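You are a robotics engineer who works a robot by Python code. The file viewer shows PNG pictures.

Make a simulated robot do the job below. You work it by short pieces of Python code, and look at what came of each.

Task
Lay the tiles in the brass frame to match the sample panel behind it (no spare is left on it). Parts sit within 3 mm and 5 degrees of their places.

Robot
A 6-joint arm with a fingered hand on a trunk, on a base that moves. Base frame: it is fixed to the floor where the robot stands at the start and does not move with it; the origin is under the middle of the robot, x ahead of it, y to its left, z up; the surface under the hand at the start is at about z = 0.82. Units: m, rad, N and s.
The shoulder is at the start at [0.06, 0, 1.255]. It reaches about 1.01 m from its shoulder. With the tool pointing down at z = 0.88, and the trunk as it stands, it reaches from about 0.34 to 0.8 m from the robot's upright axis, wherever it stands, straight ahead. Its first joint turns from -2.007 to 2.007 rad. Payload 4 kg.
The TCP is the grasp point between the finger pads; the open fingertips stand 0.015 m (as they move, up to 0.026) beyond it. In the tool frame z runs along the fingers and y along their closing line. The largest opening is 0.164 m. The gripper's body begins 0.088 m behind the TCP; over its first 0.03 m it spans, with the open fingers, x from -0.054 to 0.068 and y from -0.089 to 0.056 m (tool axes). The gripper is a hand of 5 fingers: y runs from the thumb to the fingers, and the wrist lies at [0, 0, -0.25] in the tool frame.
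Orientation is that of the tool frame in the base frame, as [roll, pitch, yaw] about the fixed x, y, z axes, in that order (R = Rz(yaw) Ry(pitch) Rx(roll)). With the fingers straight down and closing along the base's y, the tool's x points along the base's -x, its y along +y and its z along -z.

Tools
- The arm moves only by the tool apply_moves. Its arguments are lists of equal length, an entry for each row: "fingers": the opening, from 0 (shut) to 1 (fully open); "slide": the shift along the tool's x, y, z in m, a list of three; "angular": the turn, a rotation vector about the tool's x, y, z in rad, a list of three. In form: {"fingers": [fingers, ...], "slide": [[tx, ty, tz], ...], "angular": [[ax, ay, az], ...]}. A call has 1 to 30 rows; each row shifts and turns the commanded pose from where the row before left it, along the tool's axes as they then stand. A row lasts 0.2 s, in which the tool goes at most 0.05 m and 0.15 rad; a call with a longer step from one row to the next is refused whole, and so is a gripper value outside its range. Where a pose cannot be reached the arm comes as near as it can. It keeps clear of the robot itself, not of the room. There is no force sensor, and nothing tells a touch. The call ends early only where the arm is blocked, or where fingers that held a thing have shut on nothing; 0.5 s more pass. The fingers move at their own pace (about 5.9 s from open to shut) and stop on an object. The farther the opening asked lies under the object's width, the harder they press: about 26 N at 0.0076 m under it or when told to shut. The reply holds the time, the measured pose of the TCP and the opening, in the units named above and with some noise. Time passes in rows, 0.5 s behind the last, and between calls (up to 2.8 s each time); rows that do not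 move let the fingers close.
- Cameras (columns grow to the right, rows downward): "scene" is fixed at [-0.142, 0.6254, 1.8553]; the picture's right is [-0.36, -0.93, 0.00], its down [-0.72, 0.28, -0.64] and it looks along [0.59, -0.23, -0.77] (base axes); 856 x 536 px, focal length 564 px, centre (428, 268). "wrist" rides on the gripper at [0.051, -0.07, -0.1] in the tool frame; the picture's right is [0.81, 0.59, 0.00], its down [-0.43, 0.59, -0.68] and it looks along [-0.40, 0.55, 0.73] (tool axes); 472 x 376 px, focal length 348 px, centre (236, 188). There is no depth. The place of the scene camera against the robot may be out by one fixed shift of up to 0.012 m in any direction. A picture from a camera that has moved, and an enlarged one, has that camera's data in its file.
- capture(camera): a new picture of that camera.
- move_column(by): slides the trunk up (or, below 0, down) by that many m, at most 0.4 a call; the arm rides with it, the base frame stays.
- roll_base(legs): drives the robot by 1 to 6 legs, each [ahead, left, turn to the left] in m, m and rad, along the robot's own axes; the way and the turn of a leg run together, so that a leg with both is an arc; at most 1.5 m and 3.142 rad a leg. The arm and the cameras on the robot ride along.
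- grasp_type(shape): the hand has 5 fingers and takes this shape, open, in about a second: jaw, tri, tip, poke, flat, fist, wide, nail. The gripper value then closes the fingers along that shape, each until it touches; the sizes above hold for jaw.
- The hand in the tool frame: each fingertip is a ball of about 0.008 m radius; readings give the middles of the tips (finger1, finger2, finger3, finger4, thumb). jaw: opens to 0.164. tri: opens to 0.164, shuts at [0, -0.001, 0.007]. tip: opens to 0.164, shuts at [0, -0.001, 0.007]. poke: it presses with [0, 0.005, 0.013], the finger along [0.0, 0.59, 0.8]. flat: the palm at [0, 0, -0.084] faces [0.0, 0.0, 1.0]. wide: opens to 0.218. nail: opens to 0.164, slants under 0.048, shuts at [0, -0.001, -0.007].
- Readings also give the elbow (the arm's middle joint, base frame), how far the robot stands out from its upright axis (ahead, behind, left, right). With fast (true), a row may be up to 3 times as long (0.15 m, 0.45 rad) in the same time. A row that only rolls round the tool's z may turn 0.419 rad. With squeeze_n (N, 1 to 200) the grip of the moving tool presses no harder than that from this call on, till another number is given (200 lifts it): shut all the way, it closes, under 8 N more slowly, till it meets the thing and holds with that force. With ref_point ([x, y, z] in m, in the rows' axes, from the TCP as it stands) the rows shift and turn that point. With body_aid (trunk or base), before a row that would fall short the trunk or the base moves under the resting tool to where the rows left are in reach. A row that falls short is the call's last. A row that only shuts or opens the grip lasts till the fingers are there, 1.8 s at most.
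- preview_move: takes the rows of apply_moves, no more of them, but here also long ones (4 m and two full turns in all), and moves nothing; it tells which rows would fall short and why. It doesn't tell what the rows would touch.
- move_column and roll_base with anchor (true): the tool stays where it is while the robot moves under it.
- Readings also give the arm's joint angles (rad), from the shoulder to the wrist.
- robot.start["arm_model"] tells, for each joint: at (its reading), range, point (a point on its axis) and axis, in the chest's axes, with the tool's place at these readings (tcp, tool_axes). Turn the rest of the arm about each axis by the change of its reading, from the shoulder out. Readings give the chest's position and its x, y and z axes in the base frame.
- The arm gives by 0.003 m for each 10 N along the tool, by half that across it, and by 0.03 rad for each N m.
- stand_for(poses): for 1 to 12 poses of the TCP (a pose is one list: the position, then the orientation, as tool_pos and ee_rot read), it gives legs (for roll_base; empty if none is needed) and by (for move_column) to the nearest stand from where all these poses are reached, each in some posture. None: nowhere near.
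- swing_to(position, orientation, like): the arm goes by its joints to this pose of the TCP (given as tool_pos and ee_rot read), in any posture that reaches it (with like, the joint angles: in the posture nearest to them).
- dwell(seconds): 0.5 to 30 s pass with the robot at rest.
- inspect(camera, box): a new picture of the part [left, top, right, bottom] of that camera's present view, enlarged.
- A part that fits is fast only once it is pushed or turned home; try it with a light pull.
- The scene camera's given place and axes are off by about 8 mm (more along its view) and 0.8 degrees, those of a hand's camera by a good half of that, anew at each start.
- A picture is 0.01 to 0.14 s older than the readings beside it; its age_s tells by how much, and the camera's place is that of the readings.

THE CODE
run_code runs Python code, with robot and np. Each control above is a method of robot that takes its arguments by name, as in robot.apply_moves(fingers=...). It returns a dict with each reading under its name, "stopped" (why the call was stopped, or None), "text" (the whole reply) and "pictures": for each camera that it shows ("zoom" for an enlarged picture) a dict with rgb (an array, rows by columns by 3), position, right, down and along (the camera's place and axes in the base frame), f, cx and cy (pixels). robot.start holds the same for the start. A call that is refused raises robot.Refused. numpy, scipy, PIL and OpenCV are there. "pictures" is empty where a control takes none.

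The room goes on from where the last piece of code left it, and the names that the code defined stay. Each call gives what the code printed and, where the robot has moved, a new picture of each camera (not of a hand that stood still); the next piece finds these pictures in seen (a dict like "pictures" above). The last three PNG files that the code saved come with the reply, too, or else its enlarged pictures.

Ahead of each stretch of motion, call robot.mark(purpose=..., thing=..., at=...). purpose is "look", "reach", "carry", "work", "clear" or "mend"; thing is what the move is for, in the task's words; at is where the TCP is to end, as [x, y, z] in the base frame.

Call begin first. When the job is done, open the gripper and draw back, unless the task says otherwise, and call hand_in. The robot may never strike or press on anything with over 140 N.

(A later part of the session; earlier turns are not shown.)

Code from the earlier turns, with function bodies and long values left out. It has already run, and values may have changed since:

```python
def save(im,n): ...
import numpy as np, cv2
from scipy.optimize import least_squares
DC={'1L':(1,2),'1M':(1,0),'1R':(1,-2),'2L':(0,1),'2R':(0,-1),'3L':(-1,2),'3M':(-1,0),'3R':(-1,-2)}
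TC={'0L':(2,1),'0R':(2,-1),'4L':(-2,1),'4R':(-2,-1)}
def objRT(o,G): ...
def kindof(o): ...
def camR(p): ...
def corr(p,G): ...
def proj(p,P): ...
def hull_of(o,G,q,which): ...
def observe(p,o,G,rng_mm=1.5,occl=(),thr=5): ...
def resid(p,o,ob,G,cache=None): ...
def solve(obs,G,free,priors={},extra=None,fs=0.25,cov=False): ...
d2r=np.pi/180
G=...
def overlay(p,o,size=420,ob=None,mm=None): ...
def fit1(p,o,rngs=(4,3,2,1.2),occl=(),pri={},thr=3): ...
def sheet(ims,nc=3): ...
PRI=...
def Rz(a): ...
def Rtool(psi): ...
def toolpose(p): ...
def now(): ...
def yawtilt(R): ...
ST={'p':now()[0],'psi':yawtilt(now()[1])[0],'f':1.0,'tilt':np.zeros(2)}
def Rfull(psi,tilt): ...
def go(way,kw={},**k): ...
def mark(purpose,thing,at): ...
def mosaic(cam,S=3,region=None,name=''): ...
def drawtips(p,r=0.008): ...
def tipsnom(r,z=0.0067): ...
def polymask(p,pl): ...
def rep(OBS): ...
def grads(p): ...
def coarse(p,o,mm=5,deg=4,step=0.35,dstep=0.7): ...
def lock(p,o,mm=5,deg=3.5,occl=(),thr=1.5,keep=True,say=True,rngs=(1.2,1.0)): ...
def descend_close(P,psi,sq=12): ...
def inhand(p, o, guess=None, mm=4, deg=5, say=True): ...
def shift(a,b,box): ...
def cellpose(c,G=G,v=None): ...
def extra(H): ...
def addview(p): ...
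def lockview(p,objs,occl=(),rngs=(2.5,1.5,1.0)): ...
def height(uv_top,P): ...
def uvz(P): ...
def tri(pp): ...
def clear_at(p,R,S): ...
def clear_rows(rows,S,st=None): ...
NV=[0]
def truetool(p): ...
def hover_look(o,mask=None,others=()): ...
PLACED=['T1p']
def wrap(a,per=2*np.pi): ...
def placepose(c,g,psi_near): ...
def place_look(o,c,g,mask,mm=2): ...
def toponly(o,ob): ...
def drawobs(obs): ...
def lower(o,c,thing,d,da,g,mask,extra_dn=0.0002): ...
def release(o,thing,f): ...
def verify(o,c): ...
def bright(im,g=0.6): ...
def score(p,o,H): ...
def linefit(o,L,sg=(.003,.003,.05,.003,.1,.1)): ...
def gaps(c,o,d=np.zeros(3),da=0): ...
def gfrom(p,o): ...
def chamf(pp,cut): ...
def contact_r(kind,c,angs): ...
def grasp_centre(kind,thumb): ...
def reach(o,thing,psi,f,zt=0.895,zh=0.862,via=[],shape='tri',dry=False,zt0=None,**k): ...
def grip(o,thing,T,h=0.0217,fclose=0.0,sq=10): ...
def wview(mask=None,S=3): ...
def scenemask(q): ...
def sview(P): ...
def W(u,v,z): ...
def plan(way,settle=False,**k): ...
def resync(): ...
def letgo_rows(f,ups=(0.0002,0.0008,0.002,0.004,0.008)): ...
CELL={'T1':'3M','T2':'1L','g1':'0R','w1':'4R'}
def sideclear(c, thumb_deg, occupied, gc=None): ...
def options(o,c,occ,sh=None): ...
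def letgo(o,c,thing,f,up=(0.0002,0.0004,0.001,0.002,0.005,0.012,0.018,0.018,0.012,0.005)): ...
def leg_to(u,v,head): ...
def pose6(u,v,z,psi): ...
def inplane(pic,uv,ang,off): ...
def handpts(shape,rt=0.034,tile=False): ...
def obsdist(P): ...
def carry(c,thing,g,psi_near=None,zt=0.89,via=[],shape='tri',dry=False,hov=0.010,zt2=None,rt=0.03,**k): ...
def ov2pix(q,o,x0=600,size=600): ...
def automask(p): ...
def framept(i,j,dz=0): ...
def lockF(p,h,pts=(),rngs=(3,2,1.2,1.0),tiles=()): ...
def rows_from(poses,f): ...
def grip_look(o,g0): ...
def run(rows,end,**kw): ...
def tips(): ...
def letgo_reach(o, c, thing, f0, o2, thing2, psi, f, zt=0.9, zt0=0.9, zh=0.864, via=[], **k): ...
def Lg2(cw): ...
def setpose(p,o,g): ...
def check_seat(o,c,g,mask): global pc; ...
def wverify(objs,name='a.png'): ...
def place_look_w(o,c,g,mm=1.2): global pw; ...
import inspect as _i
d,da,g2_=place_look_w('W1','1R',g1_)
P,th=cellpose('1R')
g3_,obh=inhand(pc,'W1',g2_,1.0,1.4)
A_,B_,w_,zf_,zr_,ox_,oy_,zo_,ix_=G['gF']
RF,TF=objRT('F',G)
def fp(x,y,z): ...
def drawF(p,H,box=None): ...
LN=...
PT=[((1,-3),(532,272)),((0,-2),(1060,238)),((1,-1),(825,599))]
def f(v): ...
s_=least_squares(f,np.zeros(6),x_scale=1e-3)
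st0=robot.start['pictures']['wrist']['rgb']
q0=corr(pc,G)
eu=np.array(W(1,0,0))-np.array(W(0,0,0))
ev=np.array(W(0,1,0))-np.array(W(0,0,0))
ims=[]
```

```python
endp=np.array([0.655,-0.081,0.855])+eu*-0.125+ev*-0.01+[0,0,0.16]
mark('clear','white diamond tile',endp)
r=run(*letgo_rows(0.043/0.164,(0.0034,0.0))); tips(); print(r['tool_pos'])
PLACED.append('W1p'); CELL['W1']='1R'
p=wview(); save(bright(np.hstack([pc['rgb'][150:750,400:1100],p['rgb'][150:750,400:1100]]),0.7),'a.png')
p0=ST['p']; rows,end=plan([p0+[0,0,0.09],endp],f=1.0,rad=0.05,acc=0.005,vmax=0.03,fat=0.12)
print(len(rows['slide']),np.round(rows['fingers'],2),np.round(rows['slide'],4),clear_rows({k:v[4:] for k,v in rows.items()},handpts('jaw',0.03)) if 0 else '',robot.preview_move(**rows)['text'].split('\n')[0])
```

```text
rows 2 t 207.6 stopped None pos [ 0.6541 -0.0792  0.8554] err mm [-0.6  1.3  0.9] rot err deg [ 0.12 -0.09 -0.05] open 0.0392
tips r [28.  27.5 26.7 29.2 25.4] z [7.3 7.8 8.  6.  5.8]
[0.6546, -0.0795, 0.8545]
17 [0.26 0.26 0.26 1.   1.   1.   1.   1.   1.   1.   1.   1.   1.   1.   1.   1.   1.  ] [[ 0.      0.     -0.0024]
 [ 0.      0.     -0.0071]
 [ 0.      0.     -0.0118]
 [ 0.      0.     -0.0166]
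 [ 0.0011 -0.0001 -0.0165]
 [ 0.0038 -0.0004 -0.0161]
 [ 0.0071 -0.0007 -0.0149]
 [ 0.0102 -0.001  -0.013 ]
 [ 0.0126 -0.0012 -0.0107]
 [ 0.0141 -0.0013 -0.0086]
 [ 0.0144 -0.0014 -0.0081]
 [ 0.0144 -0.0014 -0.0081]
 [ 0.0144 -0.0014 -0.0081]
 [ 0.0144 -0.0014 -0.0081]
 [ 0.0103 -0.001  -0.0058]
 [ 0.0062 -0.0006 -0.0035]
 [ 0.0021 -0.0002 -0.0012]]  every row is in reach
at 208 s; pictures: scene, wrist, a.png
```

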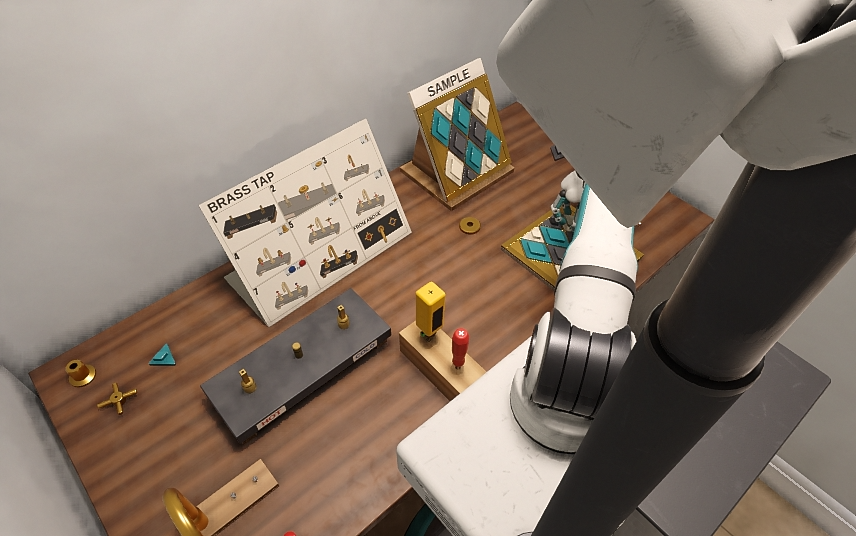

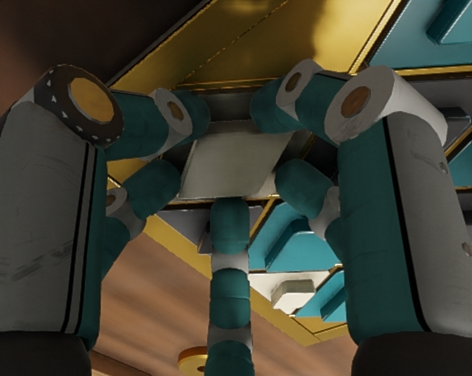

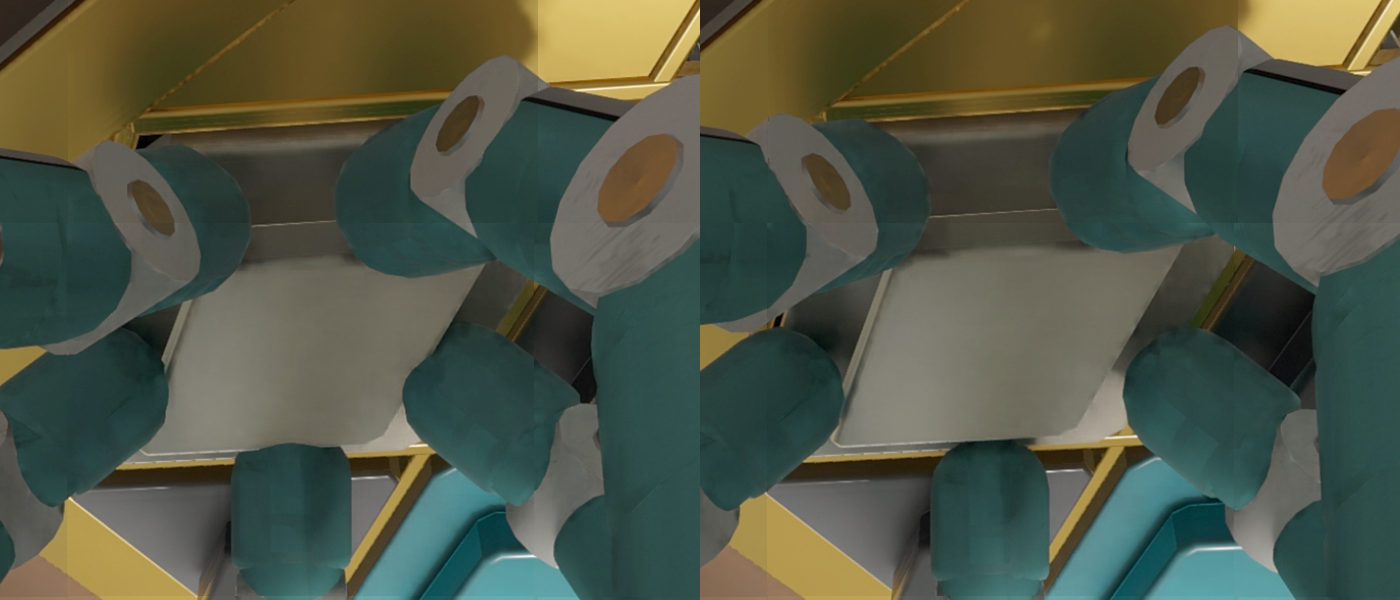

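```python
r=run(rows,end)
p=pf=wview(); save(bright(p['rgb'],0.85),'a.png')
q=mosaic('scene',6,(400,50,530,215)); save(q['rgb'],'b.png')
```

```text
rows 17 t 211.4 stopped None pos [ 0.5384 -0.1343  1.0151] err mm [-3.3  0.5  0.1] rot err deg [-0.04 -0.13  0.  ] open 0.1635
at 211 s; pictures: scene, wrist, a.png, b.png
```

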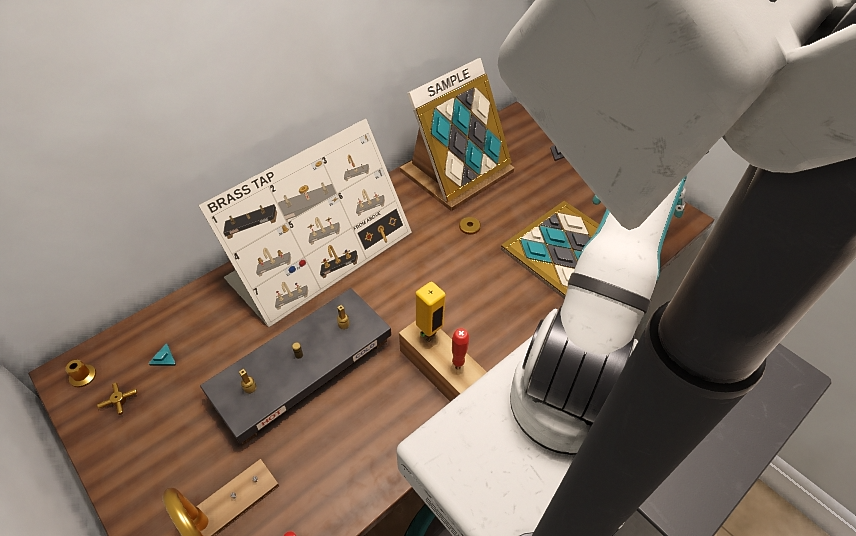

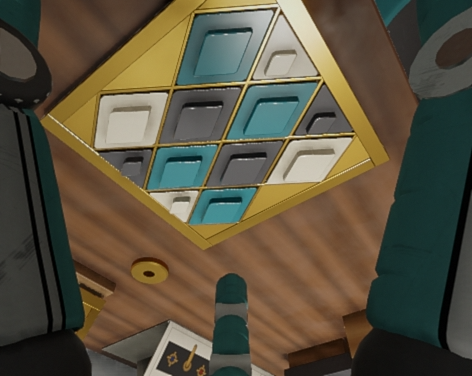

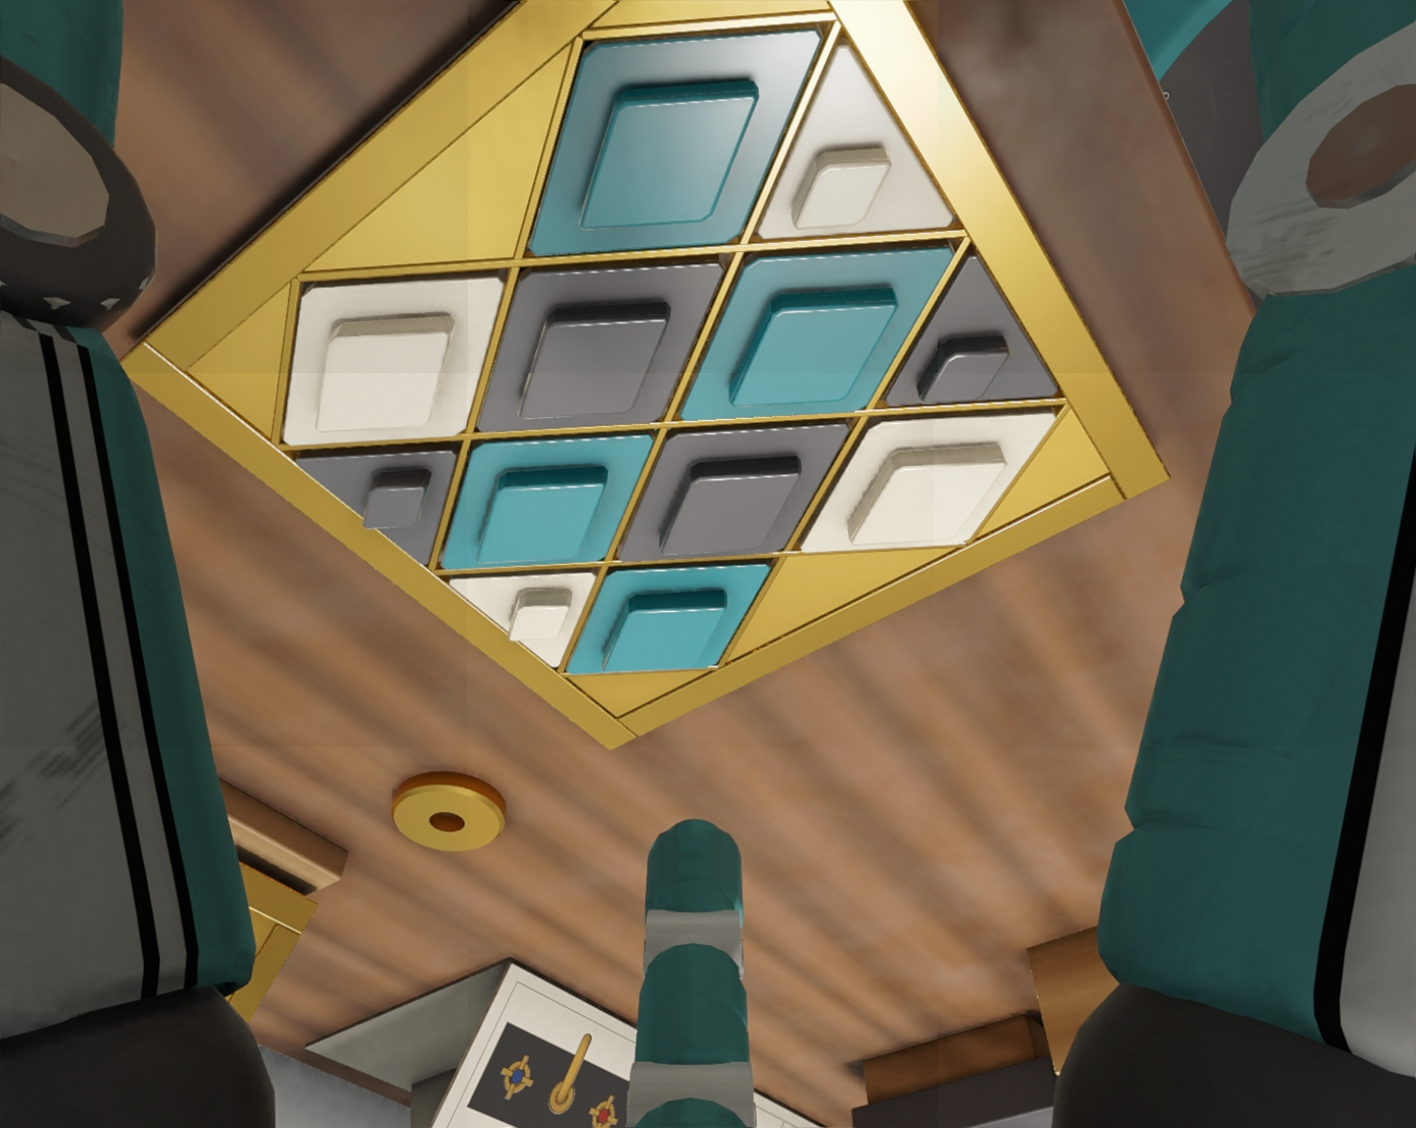

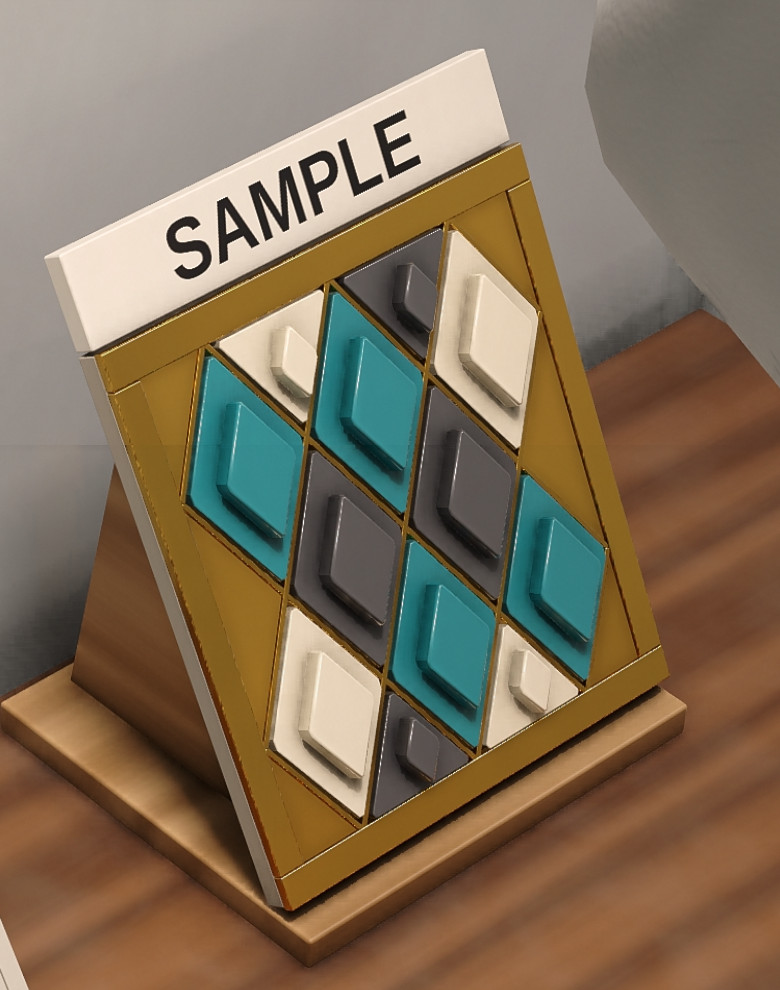

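```python
NV[0]+=1; p=mosaic('wrist',3,name='W%d_'%NV[0]); addview(p)
PRI['v_'+p['name']]=(np.zeros(6),np.array([.003]*3+[.004]*3))
PT=[((1,-3),(297,277)),((0,-2),(518,263)),((1,-1),(468,437)),((0,0),(663,425)),((-1,-1),(741,248)),((-1,1),(863,413)),((1,1),(604,565)),((-1,-3),(580,38)),((-2,0),(968,236))]
G['o_W1h']=np.array([5,5,0,0.82,0,0.])
lockF(p,'W1h',PT,rngs=(1.5,1.0))
obs=[]
for k in PLACED:
    P,th=cellpose(CELL[k[:2]]); G['o_'+k]=np.array(G['o_'+k][:3])
    for r_ in (1.8,1.3,1.0):
        ob=toponly(k,observe(p,k,G,r_,PLACED,thr=1.2)); solve([(p,k,ob)],G,['o_'+k],{'o_'+k:(G['o_'+k].copy(),np.array([.003,.003,.05]))},fs=0.4)
    obs.append((p,k,ob)); print(k,CELL[k[:2]],len(ob),((G['o_'+k][:2]-P[:2])*1e3).round(2),round((G['o_'+k][2]-th)/d2r,2),np.median(abs(resid(p,k,ob,G))).round(2))
z1=robot.inspect(camera='wrist',box=[283,75,363,145])['pictures']['zoom']['rgb']; z2=robot.inspect(camera='wrist',box=[88,82,176,159])['pictures']['zoom']['rgb']
save(np.hstack([cv2.resize(bright(z,0.8),(800,700),interpolation=cv2.INTER_CUBIC) for z in (z1,z2)]),'a.png')
q=corr(p,G); xs,ys=np.meshgrid(np.linspace(.135,-.135,800),np.linspace(.135,-.135,800),indexing='ij')
uv=proj(q,np.c_[xs.ravel(),ys.ravel(),np.full(xs.size,0.0165)]@RF.T+TF).reshape(800,800,2).astype(np.float32)
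save(cv2.remap(p['rgb'],uv[...,0],uv[...,1],cv2.INTER_CUBIC),'b.png')
save(np.vstack([robot.start['pictures']['scene']['rgb'],seen['scene']['rgb']]),'c.png')
```

```text
W122_/F:32:0.05
[-0.1  2.  -1.6  1.3  0.  -0.4  1.9  0.  -0.5  1.3  2.5  0.2  1.5 -1.7 -0.2  0.4  1.4 -2.1] [-0.   1.1 -1.2  1.3 -1.7 -1.7]
T1p 3M 48 [0.41 0.17] -1.62 0.37
T2p 1L 51 [0.5  0.31] -0.25 0.24
g1p 0R 37 [0.79 1.26] -0.01 0.08
w1p 4R 45 [ 0.14 -1.41] -0.36 0.23
G2p 2R 32 [-0.79  0.46] -0.27 0.06
w2p 0L 53 [-0.85 -0.18] 0.17 0.09
T4p 3R 42 [-0.25 -0.39] -0.09 0.15
G1p 2L 51 [0.86 0.05] -0.44 0.34
T3p 1M 43 [-0.83 -0.07] 0.01 0.17
g2p 4L 52 [-0.8  -0.88] -0.35 0.15
W2p 3L 76 [-0.72  0.39] 0.02 0.17
W1p 1R 51 [-0.15  0.11] -0.09 0.15
at 211 s; pictures: a.png, b.png, c.png
```

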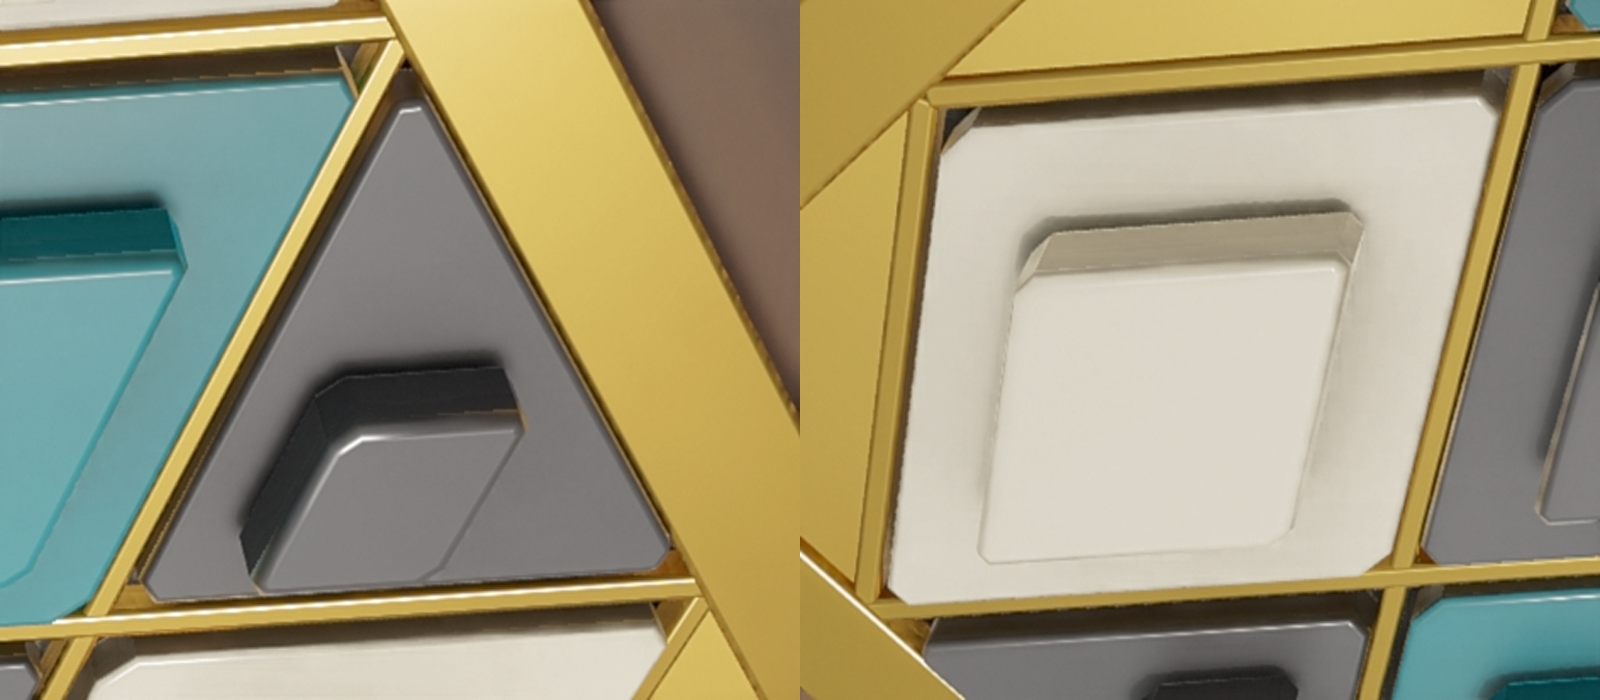

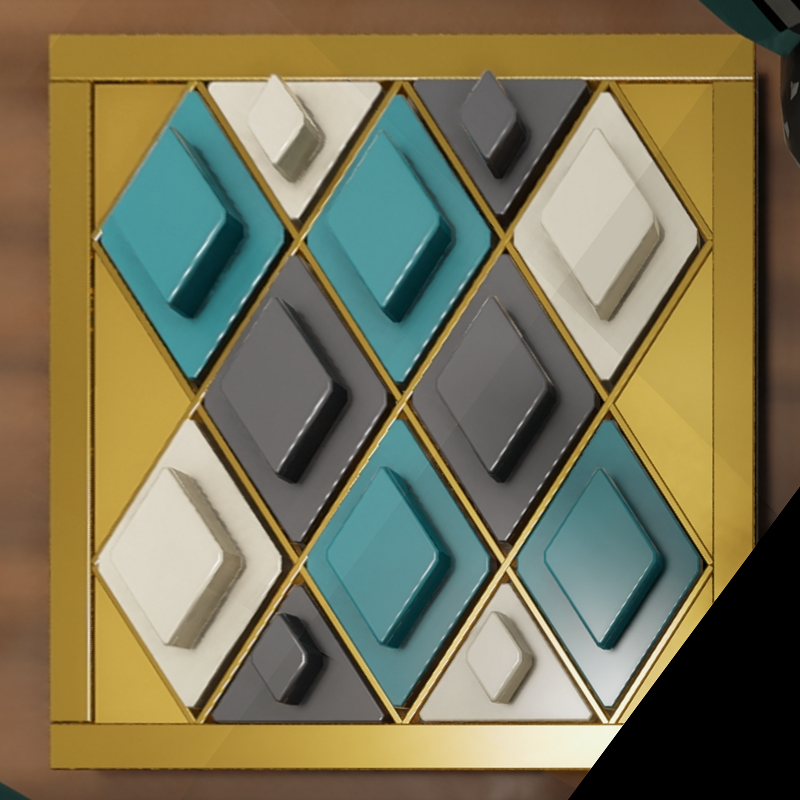

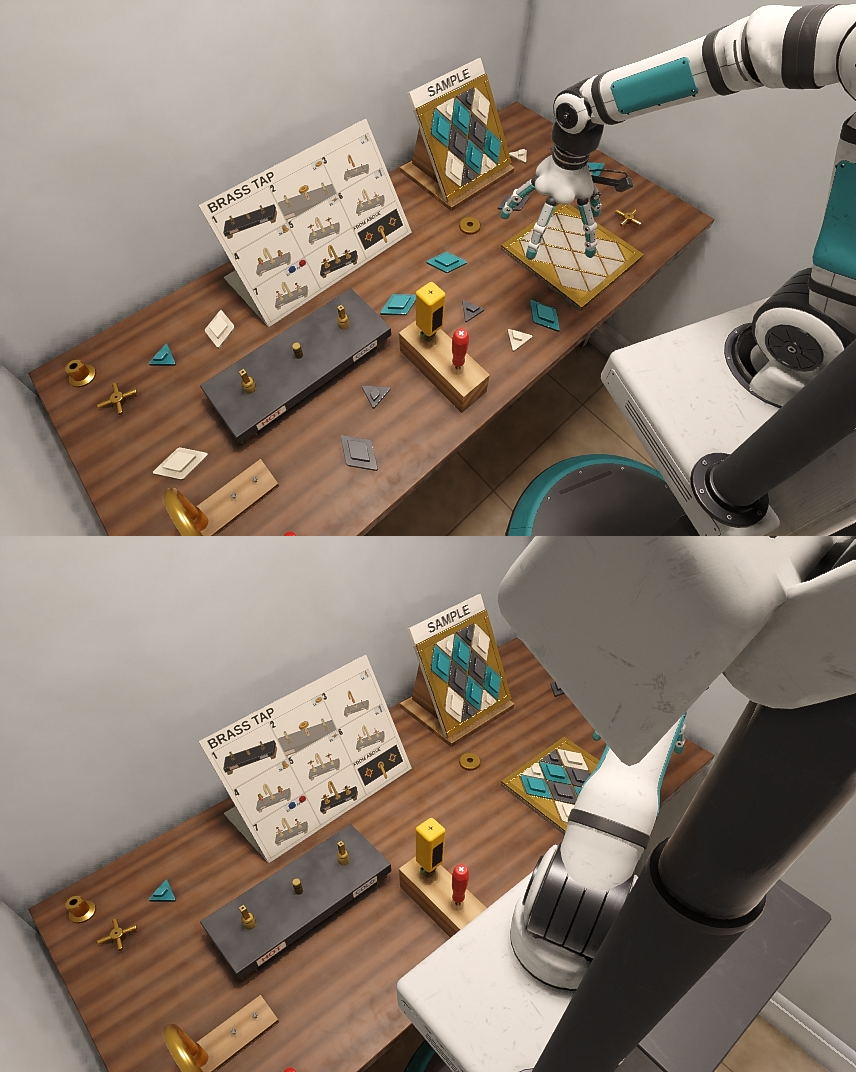

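Request:
hand_in()

```text
Handed in.
```

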